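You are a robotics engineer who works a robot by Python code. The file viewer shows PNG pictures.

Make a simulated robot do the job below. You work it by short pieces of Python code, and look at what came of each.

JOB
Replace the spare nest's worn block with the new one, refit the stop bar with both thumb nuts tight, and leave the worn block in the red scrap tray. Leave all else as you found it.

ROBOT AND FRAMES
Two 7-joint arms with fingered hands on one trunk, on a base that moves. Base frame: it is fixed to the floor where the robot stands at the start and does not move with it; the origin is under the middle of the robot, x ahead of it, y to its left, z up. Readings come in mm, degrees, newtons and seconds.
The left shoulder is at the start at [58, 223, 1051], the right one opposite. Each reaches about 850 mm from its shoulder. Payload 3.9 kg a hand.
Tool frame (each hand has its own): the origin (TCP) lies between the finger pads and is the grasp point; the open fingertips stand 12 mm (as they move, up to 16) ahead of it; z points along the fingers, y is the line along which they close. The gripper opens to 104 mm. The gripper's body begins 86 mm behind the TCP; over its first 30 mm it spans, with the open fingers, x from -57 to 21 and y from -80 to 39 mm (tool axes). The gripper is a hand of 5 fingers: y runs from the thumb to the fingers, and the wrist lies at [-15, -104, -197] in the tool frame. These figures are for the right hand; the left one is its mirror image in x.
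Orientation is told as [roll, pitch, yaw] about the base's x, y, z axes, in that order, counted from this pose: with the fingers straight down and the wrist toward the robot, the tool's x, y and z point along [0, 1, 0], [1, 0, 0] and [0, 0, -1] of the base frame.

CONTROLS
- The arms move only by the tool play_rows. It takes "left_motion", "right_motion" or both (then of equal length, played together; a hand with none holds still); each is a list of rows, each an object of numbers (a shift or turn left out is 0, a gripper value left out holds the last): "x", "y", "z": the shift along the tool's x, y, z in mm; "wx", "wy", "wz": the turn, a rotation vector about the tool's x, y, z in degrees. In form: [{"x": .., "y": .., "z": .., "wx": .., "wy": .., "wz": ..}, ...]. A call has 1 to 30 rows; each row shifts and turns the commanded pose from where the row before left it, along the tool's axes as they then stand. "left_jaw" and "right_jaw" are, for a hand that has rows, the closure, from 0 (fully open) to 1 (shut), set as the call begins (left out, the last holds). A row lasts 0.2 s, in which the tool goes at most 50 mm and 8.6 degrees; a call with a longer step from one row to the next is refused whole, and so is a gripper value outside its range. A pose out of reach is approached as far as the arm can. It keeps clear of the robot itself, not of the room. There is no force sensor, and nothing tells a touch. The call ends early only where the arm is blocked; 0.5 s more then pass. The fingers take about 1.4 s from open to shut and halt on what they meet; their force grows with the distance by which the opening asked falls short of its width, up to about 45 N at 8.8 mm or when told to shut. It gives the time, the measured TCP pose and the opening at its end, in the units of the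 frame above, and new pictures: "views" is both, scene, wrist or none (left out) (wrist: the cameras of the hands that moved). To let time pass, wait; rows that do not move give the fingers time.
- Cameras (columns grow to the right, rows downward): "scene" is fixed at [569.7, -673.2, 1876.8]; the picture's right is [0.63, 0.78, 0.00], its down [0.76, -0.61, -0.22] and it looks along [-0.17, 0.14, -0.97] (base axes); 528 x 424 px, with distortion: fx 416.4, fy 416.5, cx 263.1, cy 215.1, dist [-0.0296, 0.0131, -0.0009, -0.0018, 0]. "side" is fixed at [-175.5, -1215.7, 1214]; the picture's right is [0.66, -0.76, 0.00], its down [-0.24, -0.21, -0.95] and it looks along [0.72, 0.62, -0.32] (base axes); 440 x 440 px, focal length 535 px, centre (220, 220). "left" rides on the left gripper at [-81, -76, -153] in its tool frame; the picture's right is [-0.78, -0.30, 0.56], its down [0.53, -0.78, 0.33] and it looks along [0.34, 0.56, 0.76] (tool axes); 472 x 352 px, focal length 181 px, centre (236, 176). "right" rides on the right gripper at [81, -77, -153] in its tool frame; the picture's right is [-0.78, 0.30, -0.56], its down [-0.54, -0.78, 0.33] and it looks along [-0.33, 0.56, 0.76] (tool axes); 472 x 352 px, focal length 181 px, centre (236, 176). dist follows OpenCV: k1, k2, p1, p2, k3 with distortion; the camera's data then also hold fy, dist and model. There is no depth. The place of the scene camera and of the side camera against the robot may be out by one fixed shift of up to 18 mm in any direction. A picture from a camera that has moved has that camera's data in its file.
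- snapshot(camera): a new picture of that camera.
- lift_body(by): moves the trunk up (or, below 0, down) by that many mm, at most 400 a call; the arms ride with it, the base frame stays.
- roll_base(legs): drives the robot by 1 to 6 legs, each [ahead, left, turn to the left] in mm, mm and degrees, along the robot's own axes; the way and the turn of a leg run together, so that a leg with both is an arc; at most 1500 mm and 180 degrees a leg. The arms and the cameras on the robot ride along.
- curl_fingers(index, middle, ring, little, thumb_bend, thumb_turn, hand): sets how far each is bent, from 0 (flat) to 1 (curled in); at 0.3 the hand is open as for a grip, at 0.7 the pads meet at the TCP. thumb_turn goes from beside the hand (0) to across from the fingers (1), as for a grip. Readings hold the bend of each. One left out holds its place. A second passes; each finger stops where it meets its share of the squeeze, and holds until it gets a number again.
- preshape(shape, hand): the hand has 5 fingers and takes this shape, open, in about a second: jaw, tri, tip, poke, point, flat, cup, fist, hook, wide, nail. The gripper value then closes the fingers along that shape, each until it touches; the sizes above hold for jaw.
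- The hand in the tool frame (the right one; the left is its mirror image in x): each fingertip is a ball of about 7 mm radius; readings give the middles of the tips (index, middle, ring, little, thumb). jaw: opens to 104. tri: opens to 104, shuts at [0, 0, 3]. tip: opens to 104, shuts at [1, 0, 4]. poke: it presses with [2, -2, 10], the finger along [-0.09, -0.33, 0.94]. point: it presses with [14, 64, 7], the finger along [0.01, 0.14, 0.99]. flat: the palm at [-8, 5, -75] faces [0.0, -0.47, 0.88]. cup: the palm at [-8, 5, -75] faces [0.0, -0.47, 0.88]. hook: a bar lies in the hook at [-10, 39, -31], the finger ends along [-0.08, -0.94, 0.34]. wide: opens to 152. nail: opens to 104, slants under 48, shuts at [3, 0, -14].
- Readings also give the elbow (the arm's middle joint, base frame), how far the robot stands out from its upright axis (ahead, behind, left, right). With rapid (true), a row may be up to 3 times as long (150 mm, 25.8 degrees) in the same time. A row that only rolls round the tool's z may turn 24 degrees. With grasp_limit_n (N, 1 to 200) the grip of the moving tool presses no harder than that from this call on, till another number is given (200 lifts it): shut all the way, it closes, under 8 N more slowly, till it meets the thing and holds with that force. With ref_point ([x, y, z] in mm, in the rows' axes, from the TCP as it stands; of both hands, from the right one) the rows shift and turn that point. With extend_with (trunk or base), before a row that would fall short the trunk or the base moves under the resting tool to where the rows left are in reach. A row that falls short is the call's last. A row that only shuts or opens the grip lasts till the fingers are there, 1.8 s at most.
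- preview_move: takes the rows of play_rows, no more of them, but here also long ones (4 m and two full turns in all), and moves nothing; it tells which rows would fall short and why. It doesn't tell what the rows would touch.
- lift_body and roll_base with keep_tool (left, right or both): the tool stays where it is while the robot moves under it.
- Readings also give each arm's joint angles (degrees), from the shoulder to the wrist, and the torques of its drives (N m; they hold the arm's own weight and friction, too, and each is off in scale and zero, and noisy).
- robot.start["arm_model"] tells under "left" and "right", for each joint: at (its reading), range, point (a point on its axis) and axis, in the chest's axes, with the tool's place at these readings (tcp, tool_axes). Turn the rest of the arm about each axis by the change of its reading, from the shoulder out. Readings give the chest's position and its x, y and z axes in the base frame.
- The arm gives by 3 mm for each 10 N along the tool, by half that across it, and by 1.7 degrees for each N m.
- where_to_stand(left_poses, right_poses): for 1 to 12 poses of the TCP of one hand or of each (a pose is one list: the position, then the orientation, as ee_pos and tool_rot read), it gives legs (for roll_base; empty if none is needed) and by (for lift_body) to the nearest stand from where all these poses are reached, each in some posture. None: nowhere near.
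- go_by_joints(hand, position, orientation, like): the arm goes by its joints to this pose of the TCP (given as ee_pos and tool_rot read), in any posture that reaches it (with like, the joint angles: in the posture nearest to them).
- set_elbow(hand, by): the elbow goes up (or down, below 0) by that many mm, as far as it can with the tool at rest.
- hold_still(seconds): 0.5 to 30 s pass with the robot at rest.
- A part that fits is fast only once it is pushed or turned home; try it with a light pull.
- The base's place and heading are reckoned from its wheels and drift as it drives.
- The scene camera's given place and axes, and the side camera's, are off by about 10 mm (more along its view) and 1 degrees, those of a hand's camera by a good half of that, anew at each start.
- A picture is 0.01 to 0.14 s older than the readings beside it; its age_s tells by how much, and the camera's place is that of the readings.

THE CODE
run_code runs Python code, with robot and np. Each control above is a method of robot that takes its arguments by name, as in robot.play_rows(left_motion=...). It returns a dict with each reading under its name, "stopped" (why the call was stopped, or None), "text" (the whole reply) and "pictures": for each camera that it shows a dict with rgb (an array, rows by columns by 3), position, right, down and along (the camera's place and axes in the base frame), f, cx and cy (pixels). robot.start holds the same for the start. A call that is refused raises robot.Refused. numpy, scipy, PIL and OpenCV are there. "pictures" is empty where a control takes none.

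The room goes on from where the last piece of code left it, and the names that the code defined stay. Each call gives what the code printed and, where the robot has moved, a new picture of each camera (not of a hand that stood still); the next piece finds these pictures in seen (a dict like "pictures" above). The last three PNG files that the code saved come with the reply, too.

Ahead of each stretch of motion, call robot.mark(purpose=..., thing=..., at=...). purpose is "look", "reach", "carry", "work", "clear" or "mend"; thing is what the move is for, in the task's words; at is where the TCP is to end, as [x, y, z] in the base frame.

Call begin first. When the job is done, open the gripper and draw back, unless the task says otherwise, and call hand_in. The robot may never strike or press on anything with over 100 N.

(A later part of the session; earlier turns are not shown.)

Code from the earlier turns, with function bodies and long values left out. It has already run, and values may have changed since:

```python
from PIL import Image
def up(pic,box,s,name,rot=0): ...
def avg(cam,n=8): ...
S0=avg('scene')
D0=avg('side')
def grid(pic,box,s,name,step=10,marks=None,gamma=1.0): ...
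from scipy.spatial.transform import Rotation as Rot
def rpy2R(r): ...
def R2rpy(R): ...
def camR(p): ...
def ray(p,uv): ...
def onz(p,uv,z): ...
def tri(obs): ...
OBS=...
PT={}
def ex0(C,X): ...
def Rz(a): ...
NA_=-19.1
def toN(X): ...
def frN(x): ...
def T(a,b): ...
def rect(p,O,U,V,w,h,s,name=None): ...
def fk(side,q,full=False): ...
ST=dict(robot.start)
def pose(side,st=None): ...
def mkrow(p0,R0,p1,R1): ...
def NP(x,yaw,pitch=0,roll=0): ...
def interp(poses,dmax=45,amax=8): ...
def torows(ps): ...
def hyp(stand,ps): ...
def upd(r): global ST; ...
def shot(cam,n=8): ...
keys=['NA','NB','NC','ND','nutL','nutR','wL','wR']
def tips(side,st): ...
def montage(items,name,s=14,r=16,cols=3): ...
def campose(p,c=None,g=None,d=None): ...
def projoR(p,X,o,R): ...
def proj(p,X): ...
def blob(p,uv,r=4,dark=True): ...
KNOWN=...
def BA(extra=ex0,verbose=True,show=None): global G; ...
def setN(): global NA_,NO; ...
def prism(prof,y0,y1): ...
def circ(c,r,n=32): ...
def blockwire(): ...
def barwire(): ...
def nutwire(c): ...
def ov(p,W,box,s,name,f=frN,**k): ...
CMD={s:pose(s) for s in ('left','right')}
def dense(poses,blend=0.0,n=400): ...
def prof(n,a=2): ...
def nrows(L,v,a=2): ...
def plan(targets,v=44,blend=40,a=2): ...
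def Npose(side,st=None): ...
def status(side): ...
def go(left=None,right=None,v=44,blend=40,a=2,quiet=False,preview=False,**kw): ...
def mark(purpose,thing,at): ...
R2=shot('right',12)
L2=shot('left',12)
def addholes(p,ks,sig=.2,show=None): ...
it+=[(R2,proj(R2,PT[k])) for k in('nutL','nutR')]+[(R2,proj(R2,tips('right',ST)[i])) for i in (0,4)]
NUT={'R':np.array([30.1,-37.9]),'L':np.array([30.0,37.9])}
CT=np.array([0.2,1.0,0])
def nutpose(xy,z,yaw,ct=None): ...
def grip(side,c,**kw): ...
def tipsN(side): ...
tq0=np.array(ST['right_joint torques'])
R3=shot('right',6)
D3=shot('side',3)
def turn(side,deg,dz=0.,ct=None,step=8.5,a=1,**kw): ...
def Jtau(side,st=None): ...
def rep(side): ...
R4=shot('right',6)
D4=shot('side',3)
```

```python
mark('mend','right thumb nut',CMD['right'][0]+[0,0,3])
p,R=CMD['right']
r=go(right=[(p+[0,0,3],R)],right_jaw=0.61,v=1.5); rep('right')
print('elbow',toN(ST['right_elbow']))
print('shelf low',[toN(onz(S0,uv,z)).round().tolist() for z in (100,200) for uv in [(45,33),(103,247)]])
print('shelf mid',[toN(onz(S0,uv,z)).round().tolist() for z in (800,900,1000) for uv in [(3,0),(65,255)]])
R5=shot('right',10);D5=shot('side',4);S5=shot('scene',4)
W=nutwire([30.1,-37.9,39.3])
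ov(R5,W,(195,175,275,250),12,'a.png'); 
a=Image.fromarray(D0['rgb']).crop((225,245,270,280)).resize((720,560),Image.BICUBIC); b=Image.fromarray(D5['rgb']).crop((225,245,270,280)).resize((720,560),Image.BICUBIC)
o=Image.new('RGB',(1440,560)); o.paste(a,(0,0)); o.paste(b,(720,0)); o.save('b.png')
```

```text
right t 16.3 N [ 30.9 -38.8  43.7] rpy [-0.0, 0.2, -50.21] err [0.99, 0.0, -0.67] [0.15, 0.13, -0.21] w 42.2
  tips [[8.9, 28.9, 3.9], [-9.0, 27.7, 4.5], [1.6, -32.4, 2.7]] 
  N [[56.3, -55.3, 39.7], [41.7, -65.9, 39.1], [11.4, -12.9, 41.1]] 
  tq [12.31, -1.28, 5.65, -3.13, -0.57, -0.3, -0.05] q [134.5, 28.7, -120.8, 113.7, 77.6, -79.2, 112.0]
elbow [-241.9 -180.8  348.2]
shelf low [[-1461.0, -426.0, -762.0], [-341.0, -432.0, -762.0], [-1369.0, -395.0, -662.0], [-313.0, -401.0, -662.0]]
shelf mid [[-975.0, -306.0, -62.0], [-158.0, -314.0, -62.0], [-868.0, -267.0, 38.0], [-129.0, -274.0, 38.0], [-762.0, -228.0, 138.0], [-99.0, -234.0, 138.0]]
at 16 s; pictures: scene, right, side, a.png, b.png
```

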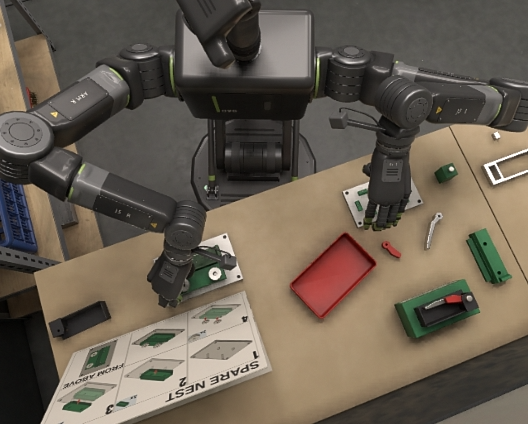

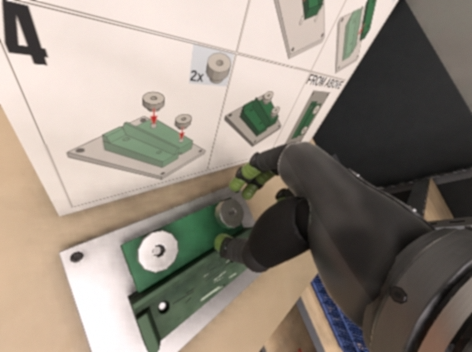

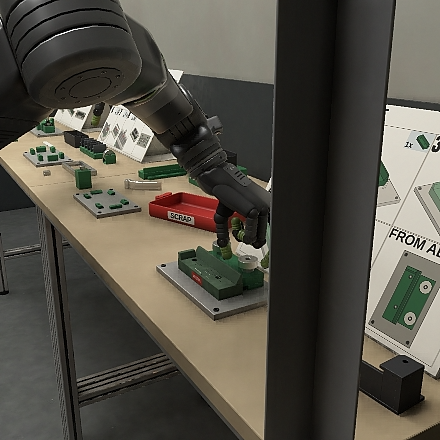

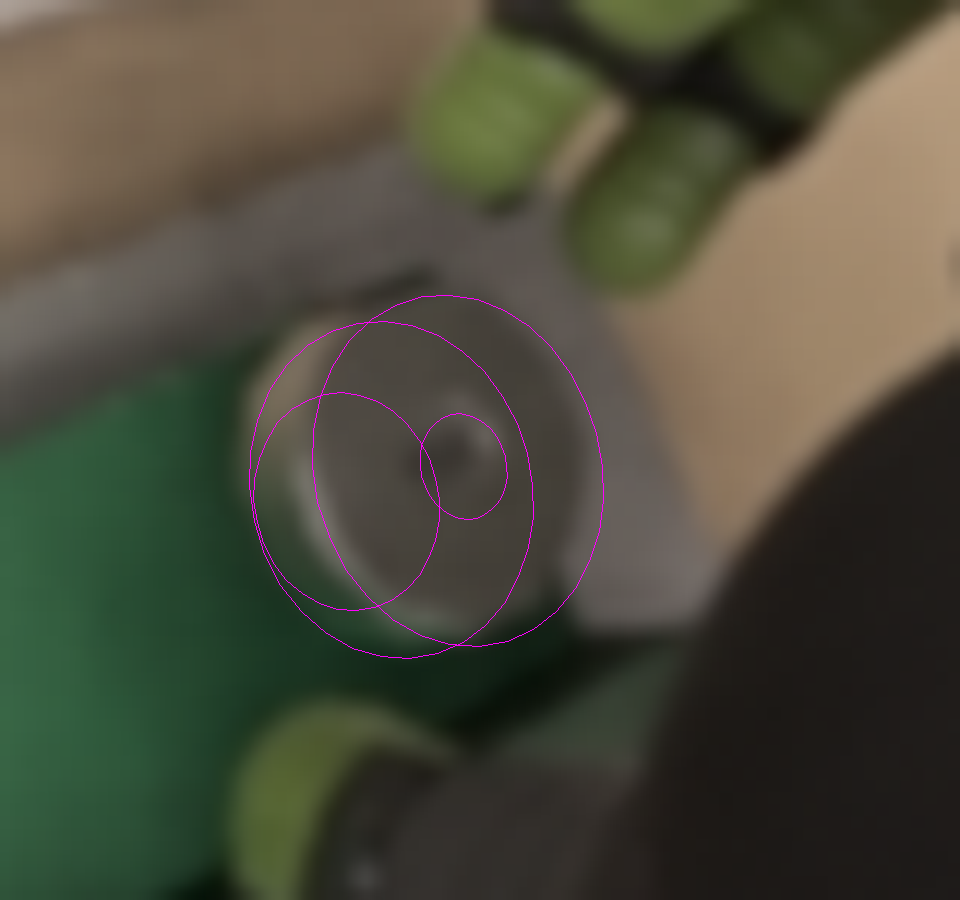

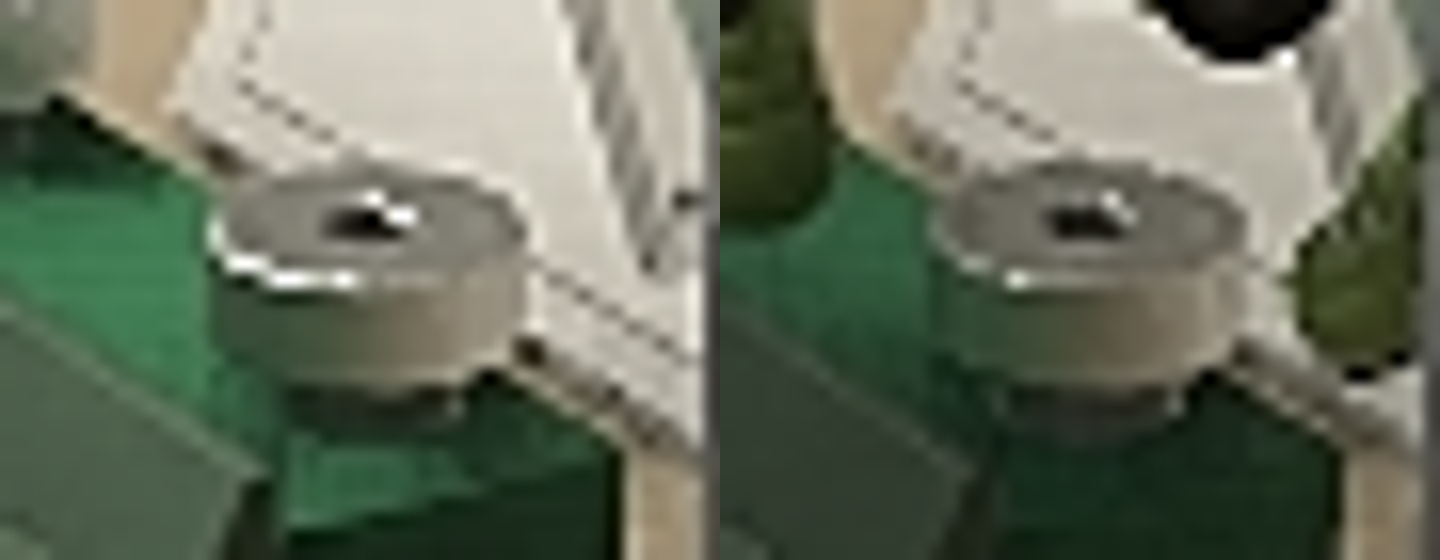

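```python
it=addholes(R3,['ND','NC'])+addholes(R5,['NB'])+addholes(R4,['NB'])
KNOWN.append((R2,(223.6,238.9),tips('right',R2['st'])[4],.7,False))
KNOWN.append((R2,(234.8,185.0),tips('right',R2['st'])[0],.7,False))
BA(show=['nutR','nutL']); setN()
it=[(p,proj(p,frN([30,-38,39])),[proj(p,x) for x in tips('right',p['st'])[[0,1,4]]]+[proj(p,frN(w)) for w in nutwire([30.1,-37.9,39.3])[:2]]) for p in (D3,D4,D5,R3,R4,R5)]
montage(it,'a.png',s=10,r=24)
```

```text
ND [-0.01, 0.15]
NC [-8.7, 0.9]
NB [-1.37, -1.68]
NB [-0.43, 0.45]
cost 114.73193582919916 G [2.55, 3.43, -0.54]
scene [-11.   -8.4  21.2] [0.61, 0.36, 0.77] [3.4 4.3 1.3]
side [-15.7   8.1  -2.9] [-0.08, 0.54, 0.34] [1.2 1.  1.6]
left [-2.2  3.4 -4.1] [-0.25, 0.04, -0.18] [0.8 0.9 0.8]
right [-1.  -3.   1.2] [-0.3, 0.14, -0.35] [0.6 0.6 0.6]
nutL [ 413.9 -697.8  899.8] sd [0.6 0.5 0.8] res [0.1, 0.2, 0.2, 0.3]
nutR [ 388.6 -769.2  899.8] sd [0.5 0.5 0.8] res [0.1, 0.2, 0.3, 0.2]
known [[0.9, -1.3], [0.6, -0.8], [0.2, -0.1], [-0.2, -0.5], [0.1, 1.2], [0.6, -0.1], [0.3, 0.0], [0.3, -0.1], [-0.8, -0.1]]
d [[-0.1, 0.08, -0.08, 0.05, 0.04, 0.01], [-0.02, -0.04, 0.22, -0.0, 0.08, 0.04], [-0.61, 0.08, -0.02, 0.02, 0.1, 0.01], [0.36, -0.17, 0.01, -0.03, -0.06, -0.01]]
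NO [ 372.8 -723.5  860.5] NA -19.66 {'NA': [-51.0, 85.9, 0.0], 'NB': [50.9, 85.8, -0.1], 'NC': [-50.7, -85.8, -0.1], 'ND': [50.8, -86.0, 0.2], 'nutL': [30.0, 38.1, 39.3], 'nutR': [30.3, -37.7, 39.3], 'wL': [-15.4, 45.1, 17.1], 'wR': [-15.1, -29.6, 17.1], 'n1': [184.3, 675.7, 5.8], 'n2': [259.5, 675.1, 5.8]}
at 16 s; pictures: a.png
```

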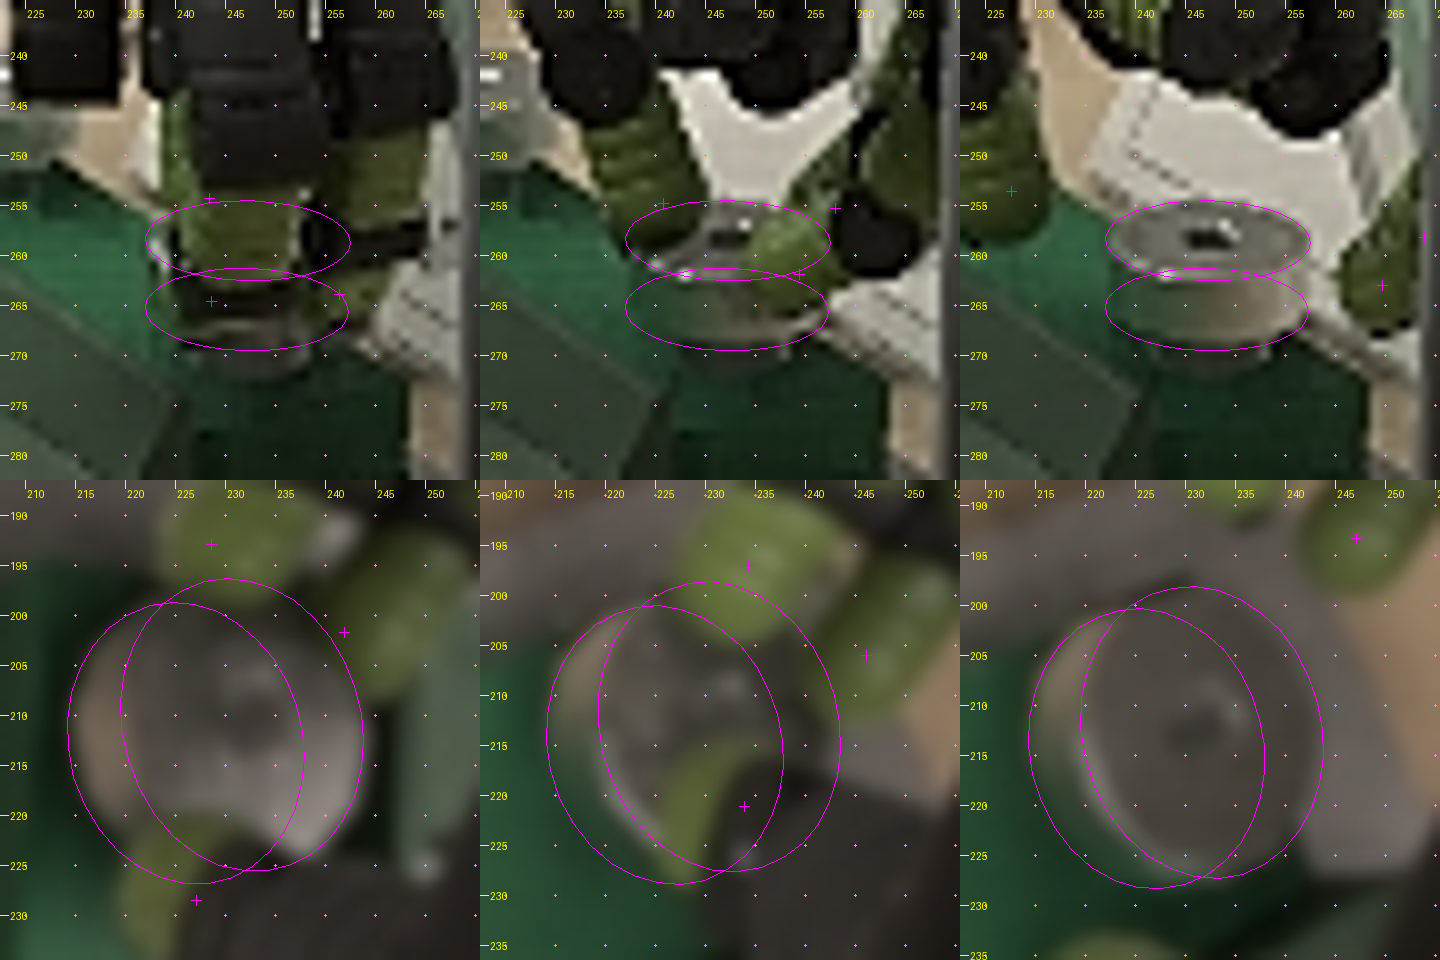

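```python
OBS['NC']=[o for o in OBS['NC'] if o[0] is not R3]+[(R3,blob(R3,(263.5,191),2.6),.6)]
KNOWN.append((D4,(239.3,253.8),tips('right',D4['st'])[4],.5,False))
KNOWN.append((D4,(253.7,261.2),tips('right',D4['st'])[1],.5,False))
KNOWN.append((D5,(264.2,263.0),tips('right',D5['st'])[1],.5,False))
OBS['nutR']+=[(R2,(215.4,216.3),.4),(R5,(232.1,212.0),.5)]; OBS['nutL']+=[(R2,(210.4,290.5),.4)]
BA(show=keys); setN()
for p in (R3,R4): print([toN(x).round(1).tolist() for x in tips('right',p['st'])[[0,1,4]]])
```

```text
cost 37.996128394234745 G [2.49, 3.22, -0.54]
scene [-10.3  -7.4  21.6] [0.65, 0.31, 0.77] [3.2 4.2 1.3]
side [-15.2   7.7  -4.5] [-0.14, 0.54, 0.4] [1.1 1.  1.4]
left [-2.   3.3 -3.5] [-0.27, 0.08, -0.18] [0.8 0.8 0.8]
right [-0.9 -3.   2. ] [-0.36, 0.04, -0.31] [0.6 0.5 0.5]
NA [ 353.7 -625.7  860. ] sd [0.4 0.4 0.5] res [0.1, 0.2, 0.1, 0.0]
NC [ 296.  -787.5  860. ] sd [0.4 0.3 0.5] res [0.1, 0.2, 0.1, 0.1, 0.1, 0.2]
NB [ 449.6 -660.1  859.9] sd [0.4 0.4 0.5] res [0.2, 0.0, 0.1, 0.1, 0.0, 0.2, 0.1]
ND [ 391.8 -821.7  860. ] sd [0.4 0.3 0.5] res [0.2, 0.1, 0.1, 0.2, 0.1]
nutL [ 413.9 -698.2  899.2] sd [0.4 0.4 0.5] res [0.2, 0.3, 0.3, 0.3, 0.2]
nutR [ 388.7 -769.5  899.3] sd [0.4 0.4 0.5] res [0.1, 0.3, 0.4, 0.2, 0.2, 0.1]
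wL [ 373.5 -676.1  877. ] sd [0.5 0.4 0.5] res [0.2, 0.0, 0.3, 0.1]
wR [ 348.7 -746.6  877. ] sd [0.5 0.5 0.5] res [0.1, 0.1, 0.1]
known [[1.0, -0.9], [0.4, -0.4], [0.3, -0.1], [-0.6, -0.6], [0.2, 1.0], [0.6, -0.1], [0.3, -0.2], [0.6, 0.1], [-0.5, -0.1], [1.2, 0.7], [0.3, 0.3], [0.2, -0.4]]
d [[-0.1, -0.0, -0.06, 0.02, 0.04, 0.01], [0.1, -0.06, -0.03, -0.01, -0.02, 0.01], [-0.62, 0.06, -0.03, 0.01, 0.1, 0.0], [0.34, -0.19, 0.01, -0.04, -0.06, -0.01]]
NO [ 372.8 -723.7  860. ] NA -19.65 {'NA': [-50.9, 85.9, 0.0], 'NB': [50.9, 85.8, -0.1], 'NC': [-50.8, -85.9, 0.0], 'ND': [50.9, -85.8, 0.1], 'nutL': [30.2, 37.9, 39.3], 'nutR': [30.4, -37.8, 39.3], 'wL': [-15.3, 45.1, 17.0], 'wR': [-15.0, -29.6, 17.0], 'n1': [184.4, 675.5, 5.6], 'n2': [259.5, 674.9, 5.6]}
[[33.6, -56.6, 37.5], [16.0, -49.9, 37.8], [34.9, -19.5, 38.8]]
[[43.8, -45.3, 44.6], [29.5, -57.3, 41.7], [22.3, -32.2, 45.2]]
at 16 s; pictures: none, as the robot has not moved
```

```python
NUT={'R':np.array([30.3,-37.9]),'L':np.array([30.2,37.9])}
CT=np.array([0.3,0.8,0])
mark('mend','right thumb nut',nutpose(NUT['R'],37.3,-118)[0])
off=np.array([0.8,-0.6])
go(right=[nutpose(NUT['R'],45,-95),nutpose(NUT['R']+off,37.9,-118)],v=45,blend=30,a=1); rep('right')
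r=grip('right',1.0,grasp_limit_n=30); rep('right')
```

```text
right t 18.8 N [ 30.7 -36.5  37.5] rpy [-0.1, -0.2, -117.95] err [-0.54, 1.17, -0.37] [-0.13, 0.18, 0.05] w 40.7
  tips [[8.2, 27.6, 4.4], [-9.5, 26.8, 4.4], [0.1, -28.1, 2.4]] 
  N [[25.0, -64.7, 33.2], [9.7, -55.7, 33.2], [43.9, -11.7, 35.0]] 
  tq [14.12, 0.55, 4.52, -2.78, -0.05, -0.83, 0.0] q [127.0, 11.4, -122.0, 85.0, 107.3, -103.8, 158.0]
right t 20.6 N [ 31.2 -37.8  38.1] rpy [-0.1, -0.2, -117.95] err [0.03, -0.12, 0.23] [-0.13, 0.18, 0.05] w 18.1
  tips [[9.9, 16.6, 4.3], [-8.5, 17.3, 3.0], [0.0, -16.6, 2.1]] 
  N [[32.2, -57.1, 33.9], [15.6, -49.1, 35.2], [39.0, -23.1, 36.0]] 
  tq [15.6, 1.38, 4.98, -2.56, -0.03, -1.0, -0.06] q [127.0, 11.4, -122.0, 85.1, 107.3, -103.8, 158.1]
at 21 s; pictures: scene, right, side
```

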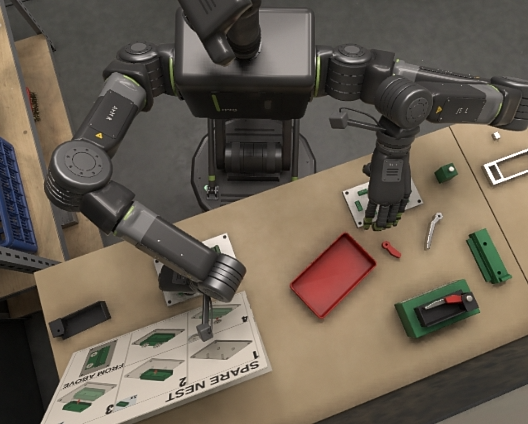

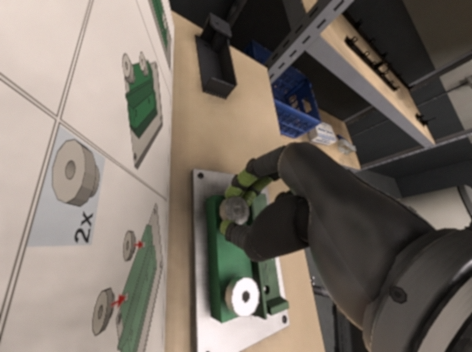

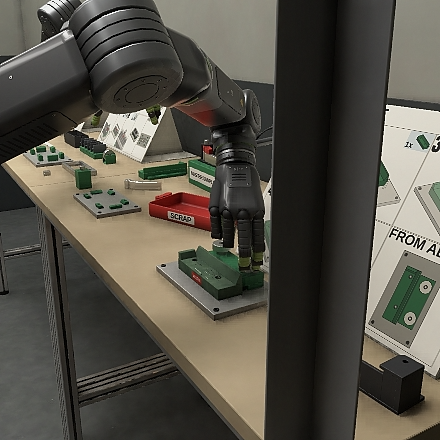

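```python
R6=shot('right',10);D6=shot('side',4);S6=shot('scene',4)
def tipmarks(p,side='right'): return [proj(p,x) for x in tips(side,p['st'])[[0,1,4]]]
it=[(p,proj(p,frN([30,-38,39])),tipmarks(p)+[proj(p,frN(w)) for w in nutwire([30.3,-37.9,39.3])[:2]]) for p in (D6,R6)]
montage(it,'a.png',s=13,r=27,cols=2)
```

```text
at 21 s; pictures: a.png
```

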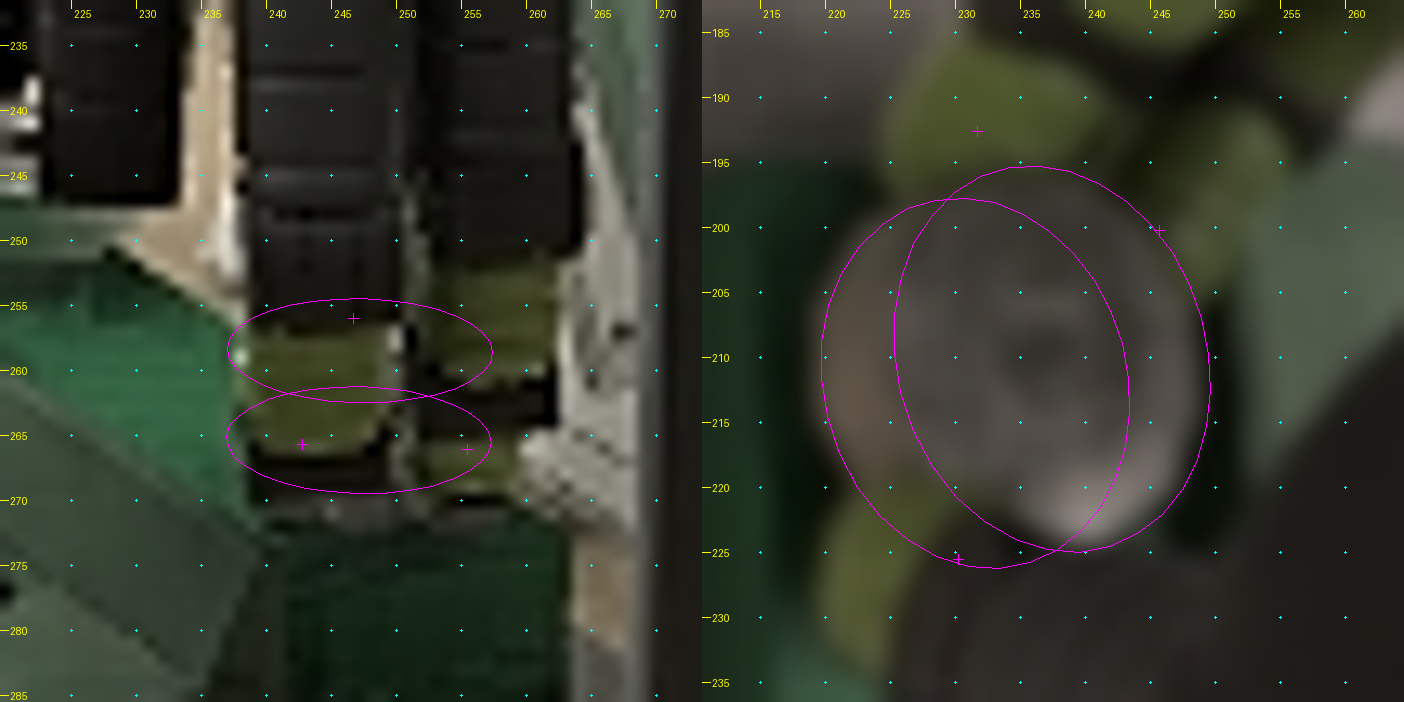

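```python
def turn(side,deg,dz=0.,ct=None,step=8.5,a=1,dxy=(0,0),**kw):
    ct=CT if ct is None else ct
    p,R=CMD[side]; c=p+R@ct; n=nrows(abs(deg),step,a); ps=[]; dv=Rz(NA_)@[dxy[0],dxy[1],dz]
    for f in prof(n,a):
        R1=Rz(deg*f)@R; ps.append((c-R1@ct+dv*f,R1))
    rows=torows(ps)
    for i in range(0,len(rows),30):
        r=upd(robot.play_rows(**{side+'_motion':rows[i:i+30]},**kw))
        if r['stopped']: print(r['text']); CMD[side]=pose(side); return r
    CMD[side]=ps[-1]; status(side); return r
mark('work','right thumb nut',CMD['right'][0])
r=turn('right',70,0.0,dxy=(-1.2,0.5)); rep('right')
R7=shot('right',10);D7=shot('side',4)
it=[(p,proj(p,frN([30,-38,39])),tipmarks(p)+[proj(p,frN(w)) for w in nutwire([30.3,-37.9,39.3])[:2]]) for p in (D7,R7)]
montage(it,'a.png',s=13,r=27,cols=2)
```

```text
right t 22.9 N [ 28.7 -36.3  37.6] rpy [-0.2, 0.1, -48.15] err [-0.43, 1.27, -0.27] [-0.06, 0.22, -0.15] w 17.9
  tips [[8.4, 16.3, 3.8], [-8.5, 17.3, 3.0], [1.5, -16.2, 1.6]] 
  N [[45.8, -42.9, 33.8], [33.9, -54.9, 34.6], [19.0, -23.3, 36.1]] 
  tq [13.62, -0.24, 5.87, -2.43, -0.7, -0.51, -0.09] q [133.5, 28.7, -121.9, 114.6, 75.8, -77.3, 111.8]
at 23 s; pictures: scene, right, side, a.png
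```

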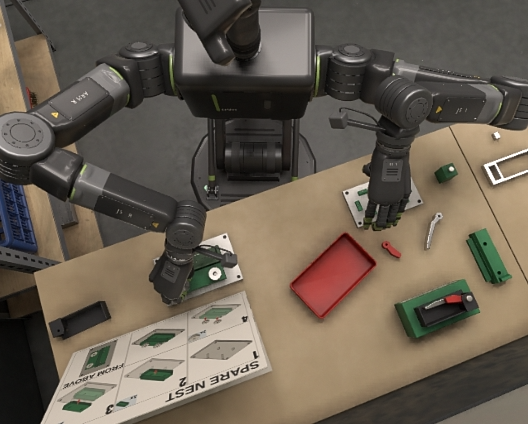

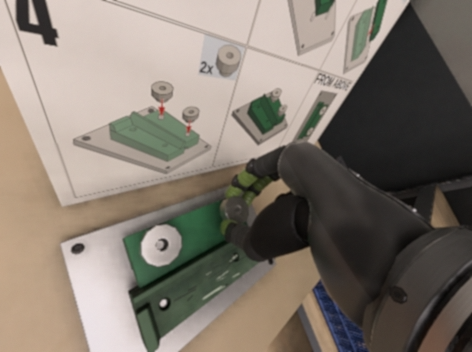

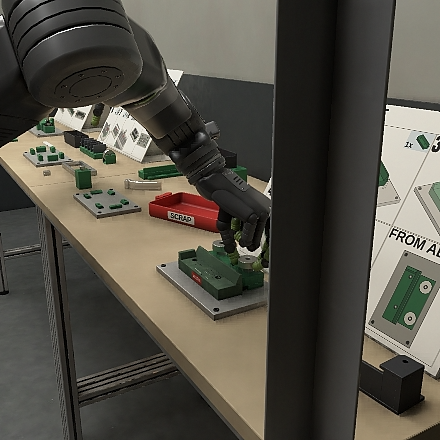

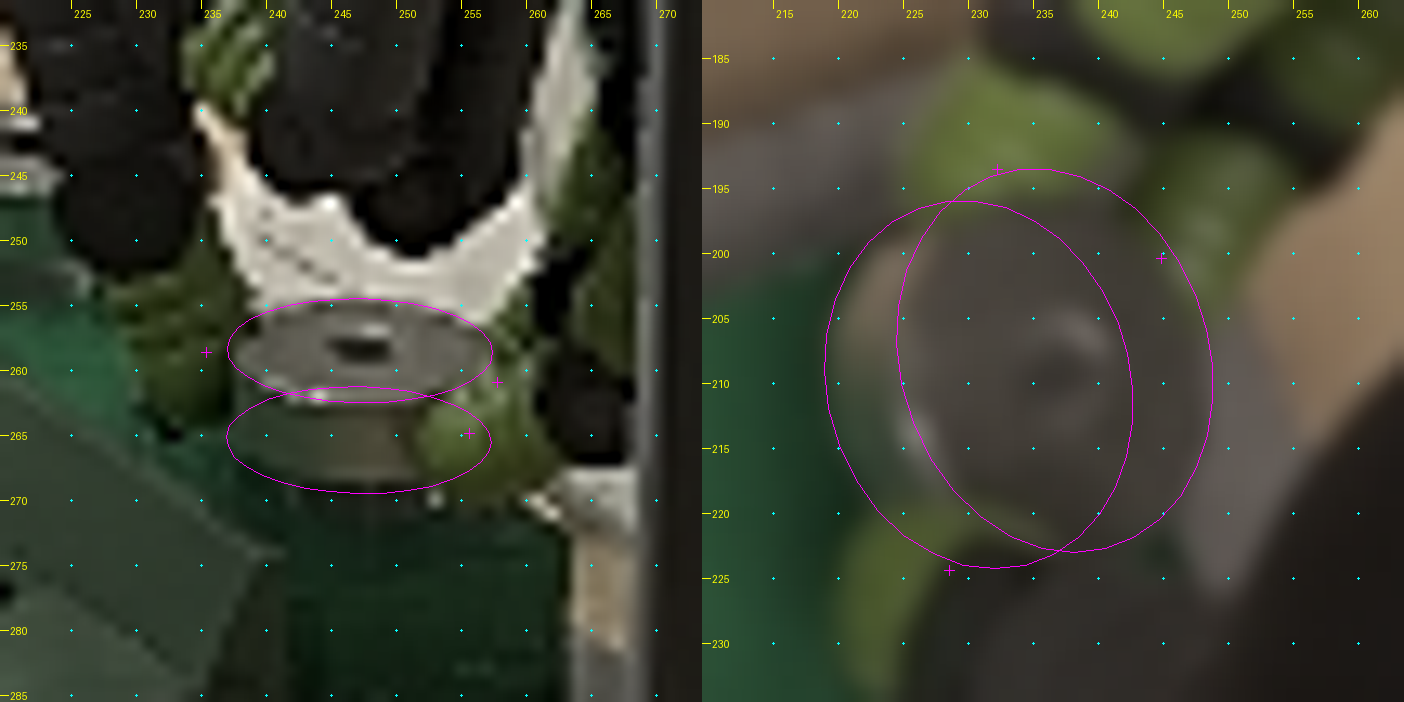

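```python
CT=np.zeros(3)
BIAS=np.array([0.4,-0.6,0.4])   # command minus mean reading
def rows_play(side,rows,**kw):
    p,R=CMD[side]
    for w in rows:
        p=p+R@np.array([w.get('x',0),w.get('y',0),w.get('z',0)]); R=R@Rot.from_rotvec(np.radians([w.get('wx',0),w.get('wy',0),w.get('wz',0)])).as_matrix()
    r=upd(robot.play_rows(**{side+'_motion':rows},**kw))
    if r['stopped']: print(r['text']); CMD[side]=pose(side)
    else: CMD[side]=(p,R)
    status(side); return r
def spin(deg,up0=0.,up1=0.,step=17.,**kw):
    "pure roll; + anticlockwise from above; small lifts in the slow first and last row"
    s=np.sign(deg); mid=abs(deg)-16; n=int(np.ceil(mid/step))
    rows=[dict(wz=-s*8.,z=-float(up0))]+[dict(wz=float(-s*mid/n))]*n+[dict(wz=-s*8.,z=-float(up1))]
    return rows_play('right',rows,**kw)
def npose(k,z,yaw): return NP([NUT[k][0]+BIAS[0],NUT[k][1]+BIAS[1],z+BIAS[2]],yaw)
def nutview(k,ztop,name='a.png',cams=('side','right')):
    ps=[shot(c,8 if c in('left','right') else 3) for c in cams]
    c=[NUT[k][0],NUT[k][1],ztop]
    montage([(p,proj(p,frN(c)),[proj(p,frN(w)) for w in nutwire(c)[:1]]) for p in ps],name,s=13,r=27,cols=len(cams)); return ps
mark('work','right thumb nut',npose('R',40.2,120)[0])
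go(right=[npose('R',40.2,-48)],right_jaw=0.66,v=1.5,quiet=True)
grip('right',1.0,grasp_limit_n=12); rep('right')
spin(168,0.3,0.7,step=15); rep('right')
D8,R8=nutview('R',39.3)
```

```text
right t 26.0 N [ 30.6 -37.5  39.5] rpy [-0.1, 0.2, -48.25] err [-0.1, 1.03, -1.07] [0.08, 0.21, -0.25] w 21.7
  tips [[9.1, 16.1, 4.1], [-7.7, 17.8, 3.9], [-0.6, -19.6, 2.9]] 
  N [[48.1, -43.4, 35.4], [36.7, -55.9, 35.6], [17.1, -23.2, 36.7]] 
  tq [12.96, -0.98, 5.36, -2.76, -0.88, -0.39, 0.05] q [133.6, 28.7, -121.7, 114.1, 76.2, -77.3, 111.3]
right t 29.0 N [ 29.3 -37.2  40.8] rpy [-0.3, -0.5, 119.95] err [-1.37, 1.32, -0.77] [0.58, -0.01, -0.05] w 19.6
  tips [[10.1, 14.6, 3.9], [-9.4, 17.2, 3.3], [0.3, -19.1, 2.7]] 
  N [[13.3, -29.5, 37.0], [28.9, -17.6, 37.7], [38.6, -53.8, 38.0]] 
  tq [16.57, -0.89, 7.33, -1.04, 0.99, 0.24, -0.09] q [107.4, 29.3, -95.5, 67.9, 133.9, -98.2, -99.5]
at 29 s; pictures: scene, right, side, a.png
```

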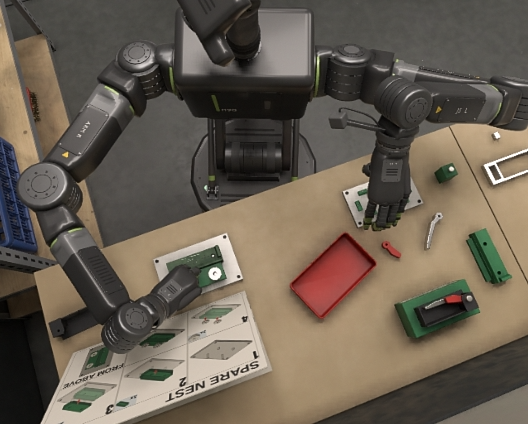

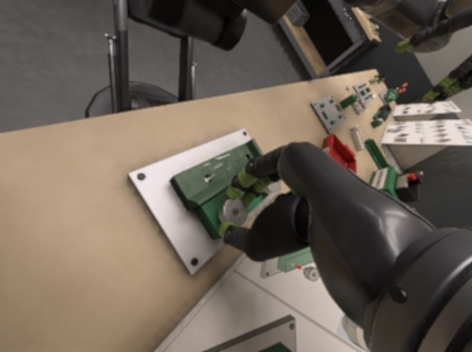

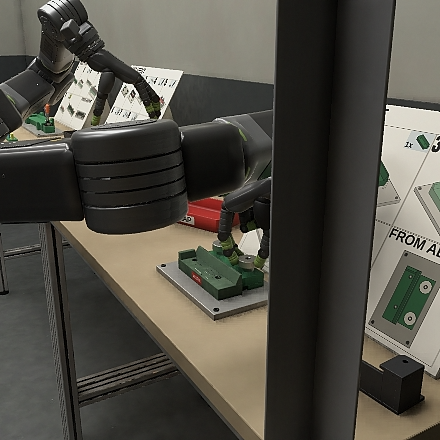

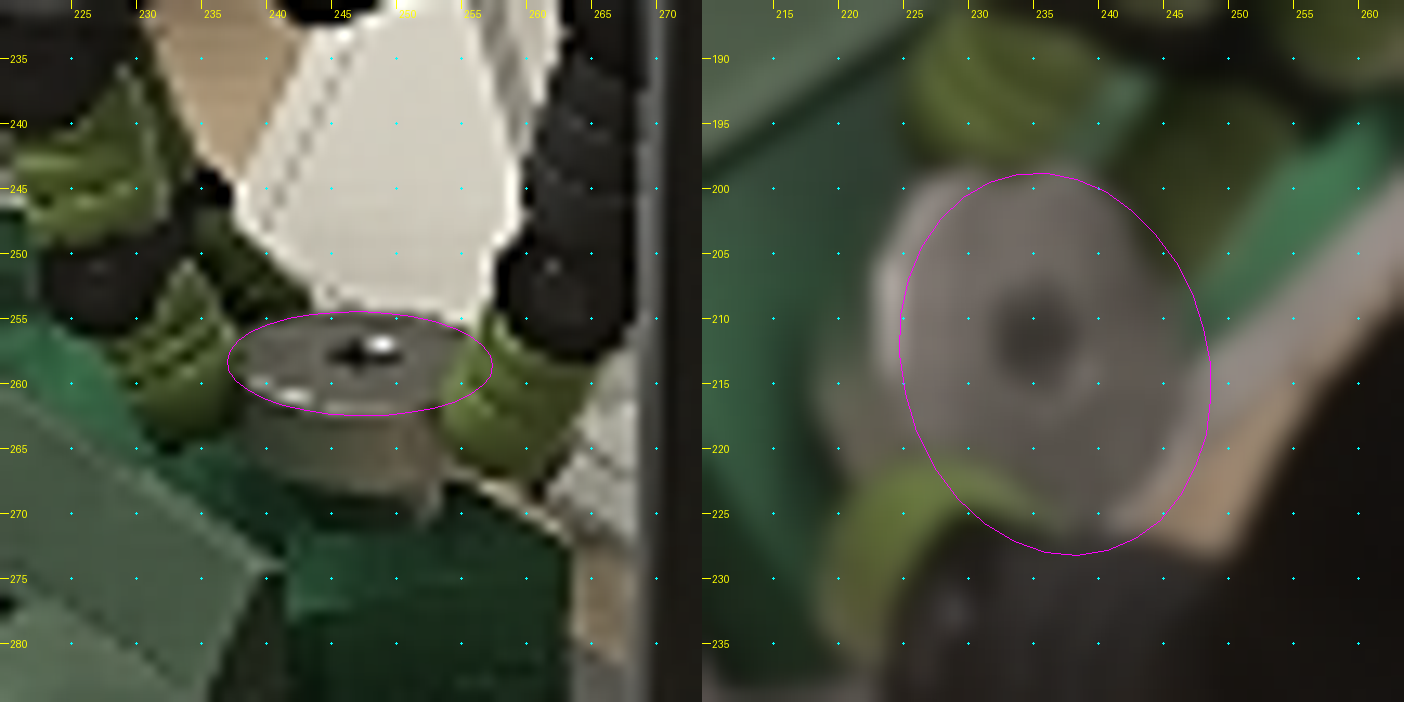

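```python
def edge_v(p,cols,v0,v1):
    g=p['rgb'].astype(float).mean(2)[v0:v1,cols[0]:cols[1]].mean(1); d=-np.diff(g); i=d.argmax(); lo,hi=max(0,i-2),min(len(d),i+3); w=np.clip(d[lo:hi],0,None)
    return v0+.5+(w*np.arange(lo,hi)).sum()/w.sum()
PXMM={k:float(proj(D0,frN([*NUT[k],39]))[1]-proj(D0,frN([*NUT[k],40]))[1]) for k in 'RL'}; print(PXMM)
def riseR(p): return (edge_v(D0,(246,252),246,258)-edge_v(p,(246,252),240,257))/PXMM['R']
print([round(riseR(p),2) for p in (D5,D7,D8)])
def rewind(k,yaw1,z1,zfree,jaw=0.6,step=22.):
    "open, lift over the ridge, roll back, sink to the next grip"
    p,R=CMD['right']; yaw0=R2rpy(Rz(-NA_)@R)[2]; deg=yaw1-yaw0; s=np.sign(deg)
    a=npose(k,zfree,yaw0+s*8); b=npose(k,zfree,yaw1-s*8); c=npose(k,z1,yaw1)
    mid=abs(deg)-16; n=int(np.ceil(mid/step)); w=dict(wz=float(-s*mid/n))
    Rb=a[1]@Rot.from_rotvec([0,0,np.radians(-s*mid)]).as_matrix()
    rows=[{},mkrow(p,R,*a)]+[w]*n+[mkrow(a[0],Rb,*c)]
    return rows_play('right',rows,right_jaw=jaw)
TURNS={'R':270.,'L':0.}
rewind('R',-115,40.6,45)
grip('right',1.0,grasp_limit_n=12); rep('right')
spin(235,0.3,1.2,step=16); rep('right'); TURNS['R']+=235
D9,R9=nutview('R',39.3); print(TURNS,riseR(D9))
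```

```text
{'R': 0.6277984117688789, 'L': 0.588024654173779}
[np.float64(0.35), np.float64(0.81), np.float64(0.81)]
right t 33.3 N [ 29.9 -38.4  41.4] rpy [-0.2, -0.2, -115.35] err [-0.84, 0.13, 0.43] [-0.1, 0.27, -0.35] w 40.1
right t 34.8 N [ 29.8 -37.6  41.3] rpy [-0.2, -0.2, -114.95] err [-0.89, 0.86, 0.33] [-0.1, 0.27, 0.05] w 21.2
  tips [[9.0, 15.9, 4.3], [-8.7, 17.7, 3.9], [-0.3, -18.8, 3.4]] 
  N [[31.2, -55.9, 37.1], [14.4, -50.0, 37.5], [37.5, -20.5, 37.9]] 
  tq [15.33, 0.13, 5.41, -3.11, -0.28, -0.78, -0.01] q [127.1, 12.6, -120.4, 86.5, 105.1, -104.6, 156.1]
right t 38.5 N [ 29.6 -38.   42.3] rpy [-0.2, -0.1, 119.85] err [-1.07, 0.47, -0.17] [0.19, -0.12, -0.15] w 20.4
  tips [[9.0, 15.9, 4.3], [-9.7, 17.5, 4.1], [1.3, -19.1, 3.2]] 
  N [[13.9, -28.7, 38.0], [29.3, -18.0, 38.3], [38.0, -55.2, 39.1]] 
  tq [17.26, -0.85, 6.71, -1.61, 0.56, 0.27, -0.13] q [108.0, 29.2, -96.1, 67.9, 134.1, -98.0, -99.5]
{'R': 505.0, 'L': 0.0} 2.0652001961506827
at 38 s; pictures: scene, side, a.png
```

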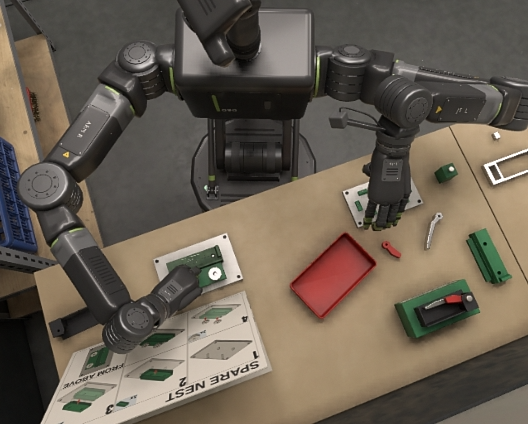

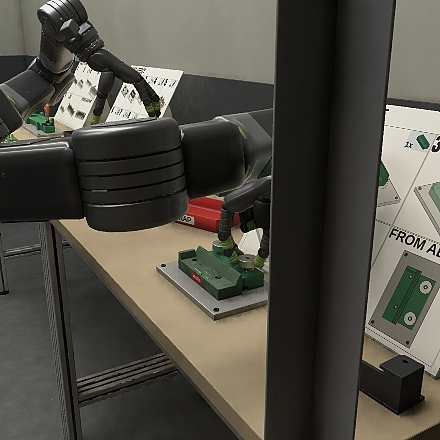

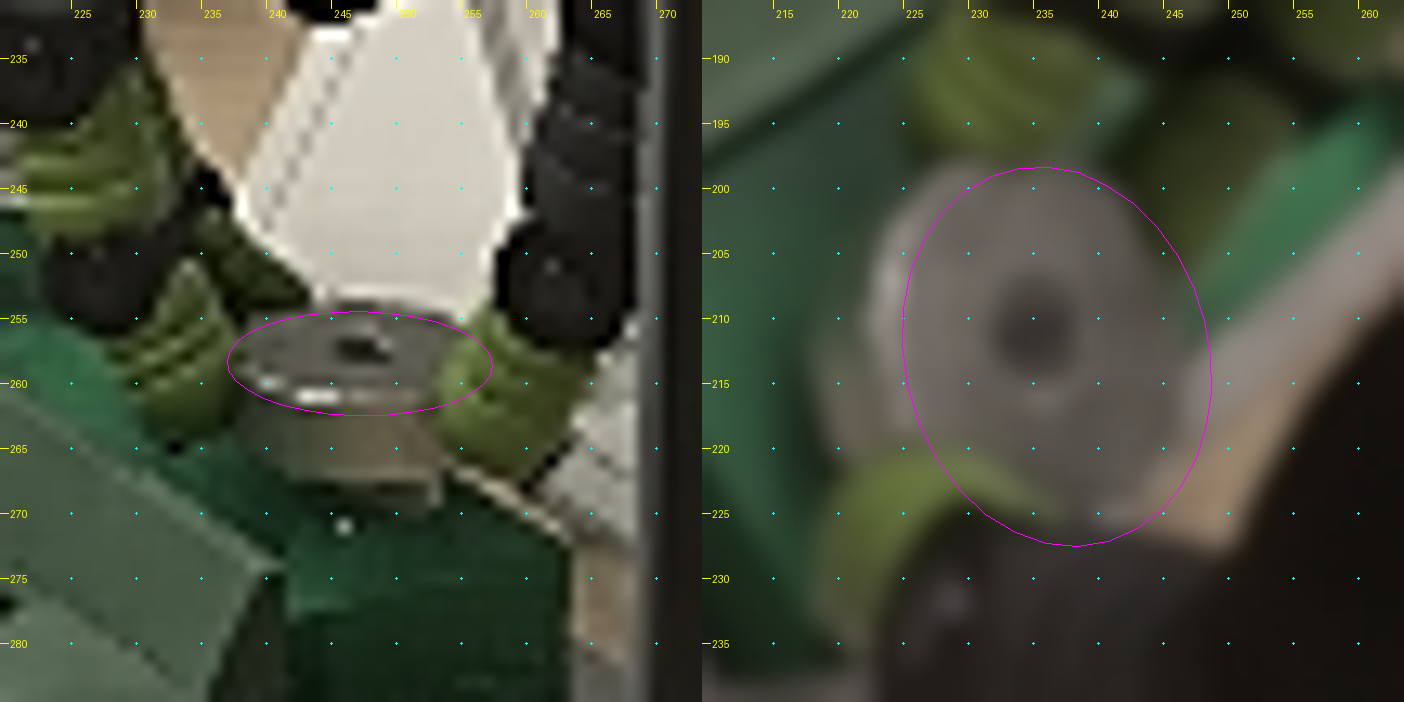

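```python
rows_play('right',[dict(z=-2.5)]); rep('right')
D10,R10=nutview('R',39.3); print(riseR(D10))
```

```text
right t 39.1 N [ 29.8 -38.1  42.8] rpy [-0.2, 0.0, 119.95] err [-0.94, 0.41, -2.17] [0.1, -0.17, -0.05] w 19.8
  tips [[9.0, 15.9, 4.3], [-9.7, 17.5, 4.1], [1.3, -19.1, 3.2]] 
  N [[14.0, -28.8, 38.5], [29.4, -18.1, 38.8], [38.2, -55.3, 39.6]] 
  tq [18.98, 0.54, 8.41, -1.65, 0.72, 0.39, -0.12] q [108.1, 29.3, -96.0, 68.1, 134.0, -98.0, -99.4]
2.03449134485538
at 39 s; pictures: scene, side, a.png
```

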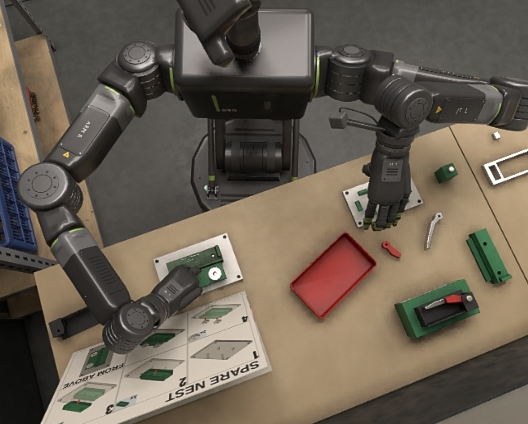

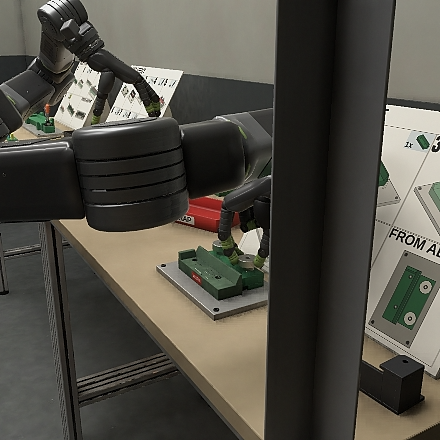

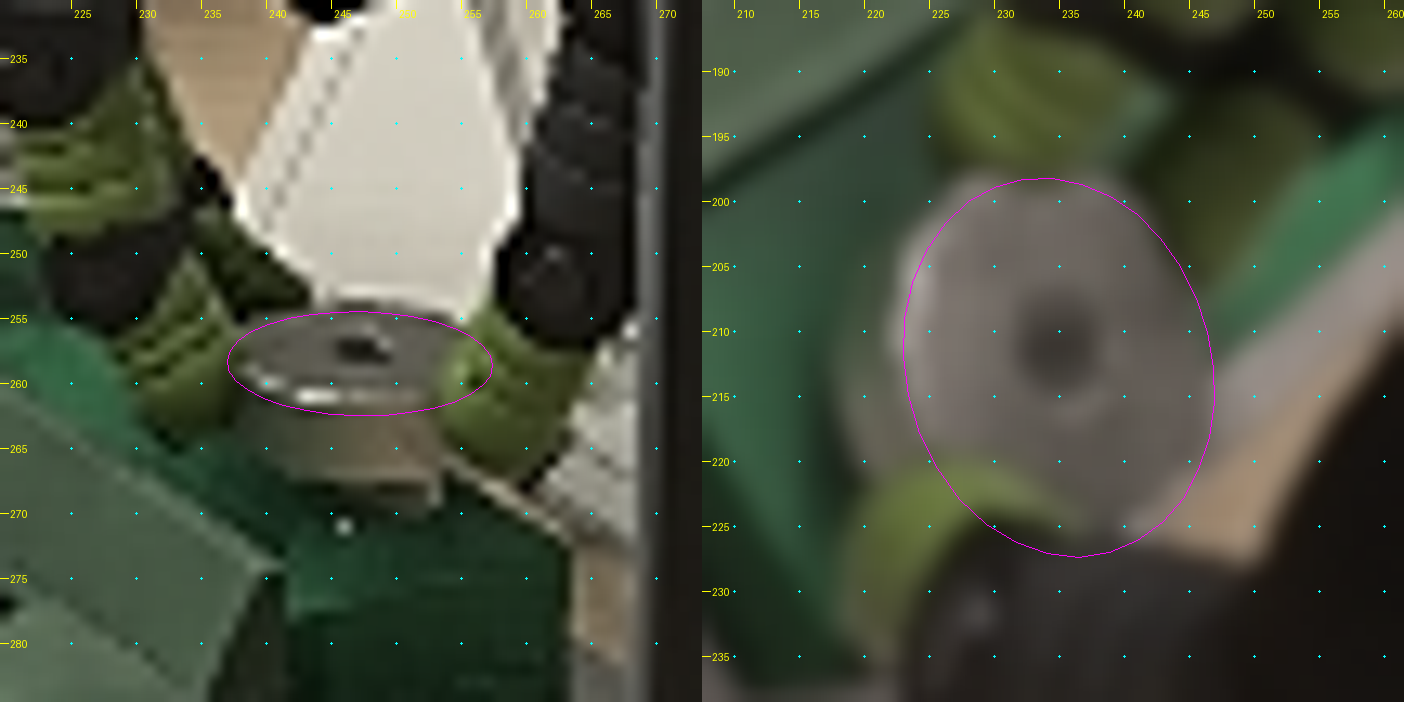

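```python
def zerr(side='right'): return float(pose(side)[0][2]-CMD[side][0][2])
def unscrew_cycle(k,rise,deg=235):
    z=max(40.3,39.3+rise-1.5)
    rewind(k,-115,z,max(45,z+1))
    grip('right',1.0,grasp_limit_n=12); e0=zerr()
    spin(deg,0.5,3.0,step=16); TURNS[k]+=deg
    return zerr()-e0,zerr()
rise=2.0
for i in range(3):
    de,e=unscrew_cycle('R',rise)
    Dn=shot('side',2); rise=riseR(Dn); print('>>',TURNS,'rise',round(rise,2),'zerr',round(de,2),round(e,2))
    if e>-1.3: break
D11,R11=nutview('R',39.3+rise); rep('right')
```

```text
right t 43.3 N [ 30.  -36.3  41.7] rpy [0.1, -0.1, -115.15] err [-0.72, 2.19, 1.03] [-0.13, -0.05, -0.15] w 42.6
right t 45.0 N [ 30.3 -36.5  41.7] rpy [-0.2, -0.2, -114.95] err [-0.44, 1.97, 1.03] [-0.1, 0.27, 0.05] w 23.7
right t 48.8 N [ 31.7 -38.4  42.7] rpy [-0.1, -0.3, 119.65] err [0.96, 0.14, -1.47] [0.31, 0.06, -0.35] w 21.5
>> {'R': 740.0, 'L': 0.0} rise 2.12 zerr -2.5 -1.47
right t 52.9 N [ 29.4 -38.1  40.3] rpy [-0.2, -0.1, -115.05] err [-1.26, 0.41, -0.37] [-0.01, 0.22, -0.05] w 41.0
right t 54.5 N [ 29.4 -37.6  40.1] rpy [-0.1, -0.2, -114.95] err [-1.33, 0.91, -0.57] [-0.14, 0.18, 0.05] w 21.4
right t 58.3 N [ 31.8 -37.5  43.3] rpy [0.2, -0.3, 119.95] err [1.07, 1.02, -0.87] [0.16, 0.32, -0.05] w 21.4
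>> {'R': 975.0, 'L': 0.0} rise 3.75 zerr -0.3 -0.87
  tips [[9.5, 17.9, 4.0], [-7.7, 17.3, 4.5], [-0.6, -19.3, 3.1]] 
  N [[14.6, -26.7, 39.5], [29.8, -18.6, 38.9], [41.9, -53.9, 40.1]] 
  tq [17.73, -0.03, 7.46, -1.33, 0.94, -0.7, 0.02] q [107.0, 28.8, -95.0, 67.1, 133.3, -98.8, -99.3]
at 58 s; pictures: scene, side, a.png
```

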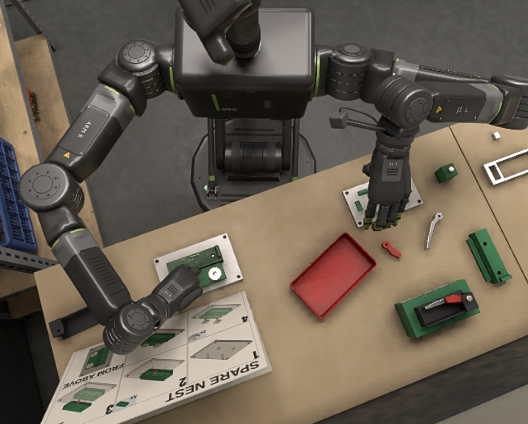

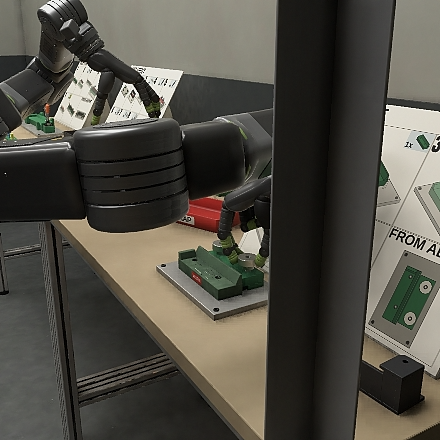

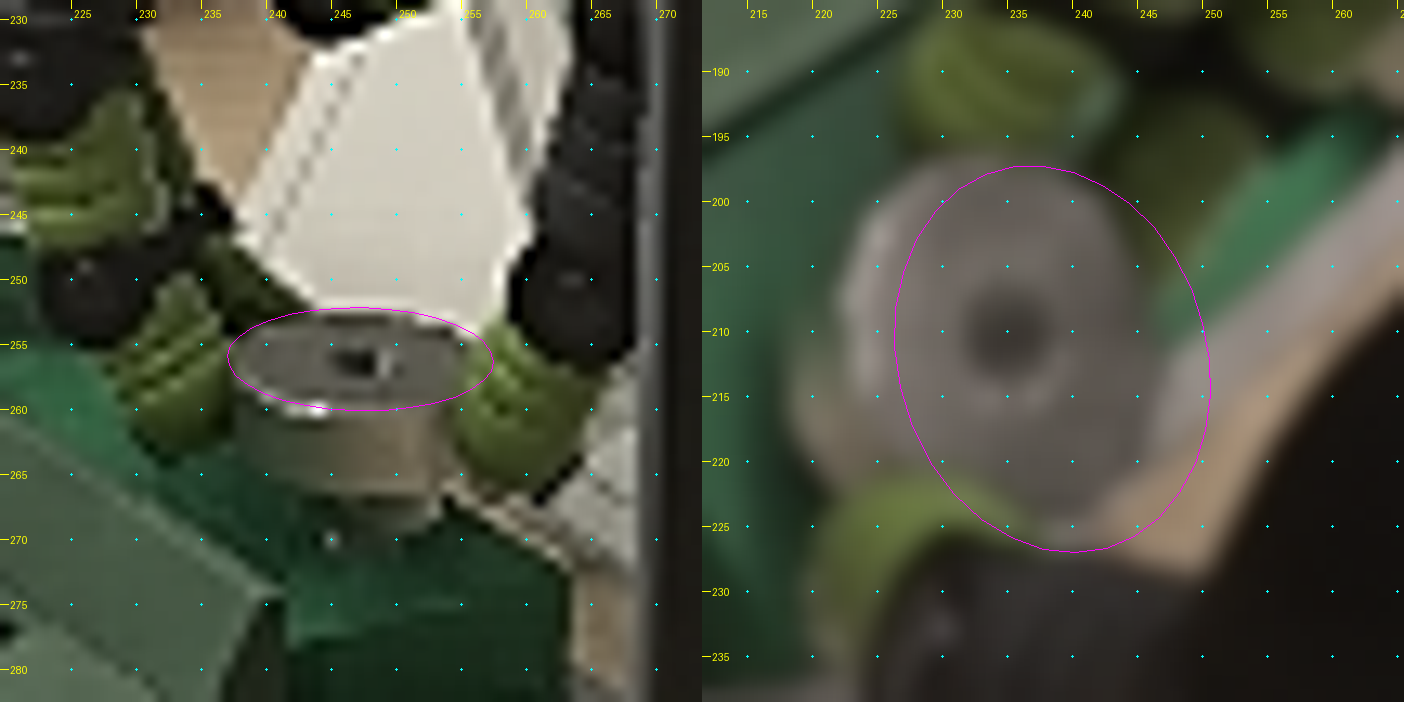

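```python
rows_play('right',[dict(z=-2.5)]); rep('right')
D12,R12=nutview('R',39.3+3.5); print(riseR(D12))
```

```text
right t 58.8 N [ 30.2 -38.9  43.3] rpy [0.1, -0.3, 119.95] err [-0.54, -0.4, -3.37] [0.21, 0.24, -0.05] w 19.4
  tips [[9.5, 17.9, 4.0], [-7.9, 16.8, 5.0], [-0.6, -19.3, 3.1]] 
  N [[13.0, -28.1, 39.4], [28.6, -20.4, 38.4], [40.3, -55.3, 40.1]] 
  tq [19.0, 0.42, 8.33, -1.36, 1.04, -0.61, 0.11] q [107.0, 28.8, -94.9, 67.1, 133.4, -98.9, -99.2]
3.7328161119036265
at 59 s; pictures: scene, side, a.png
```

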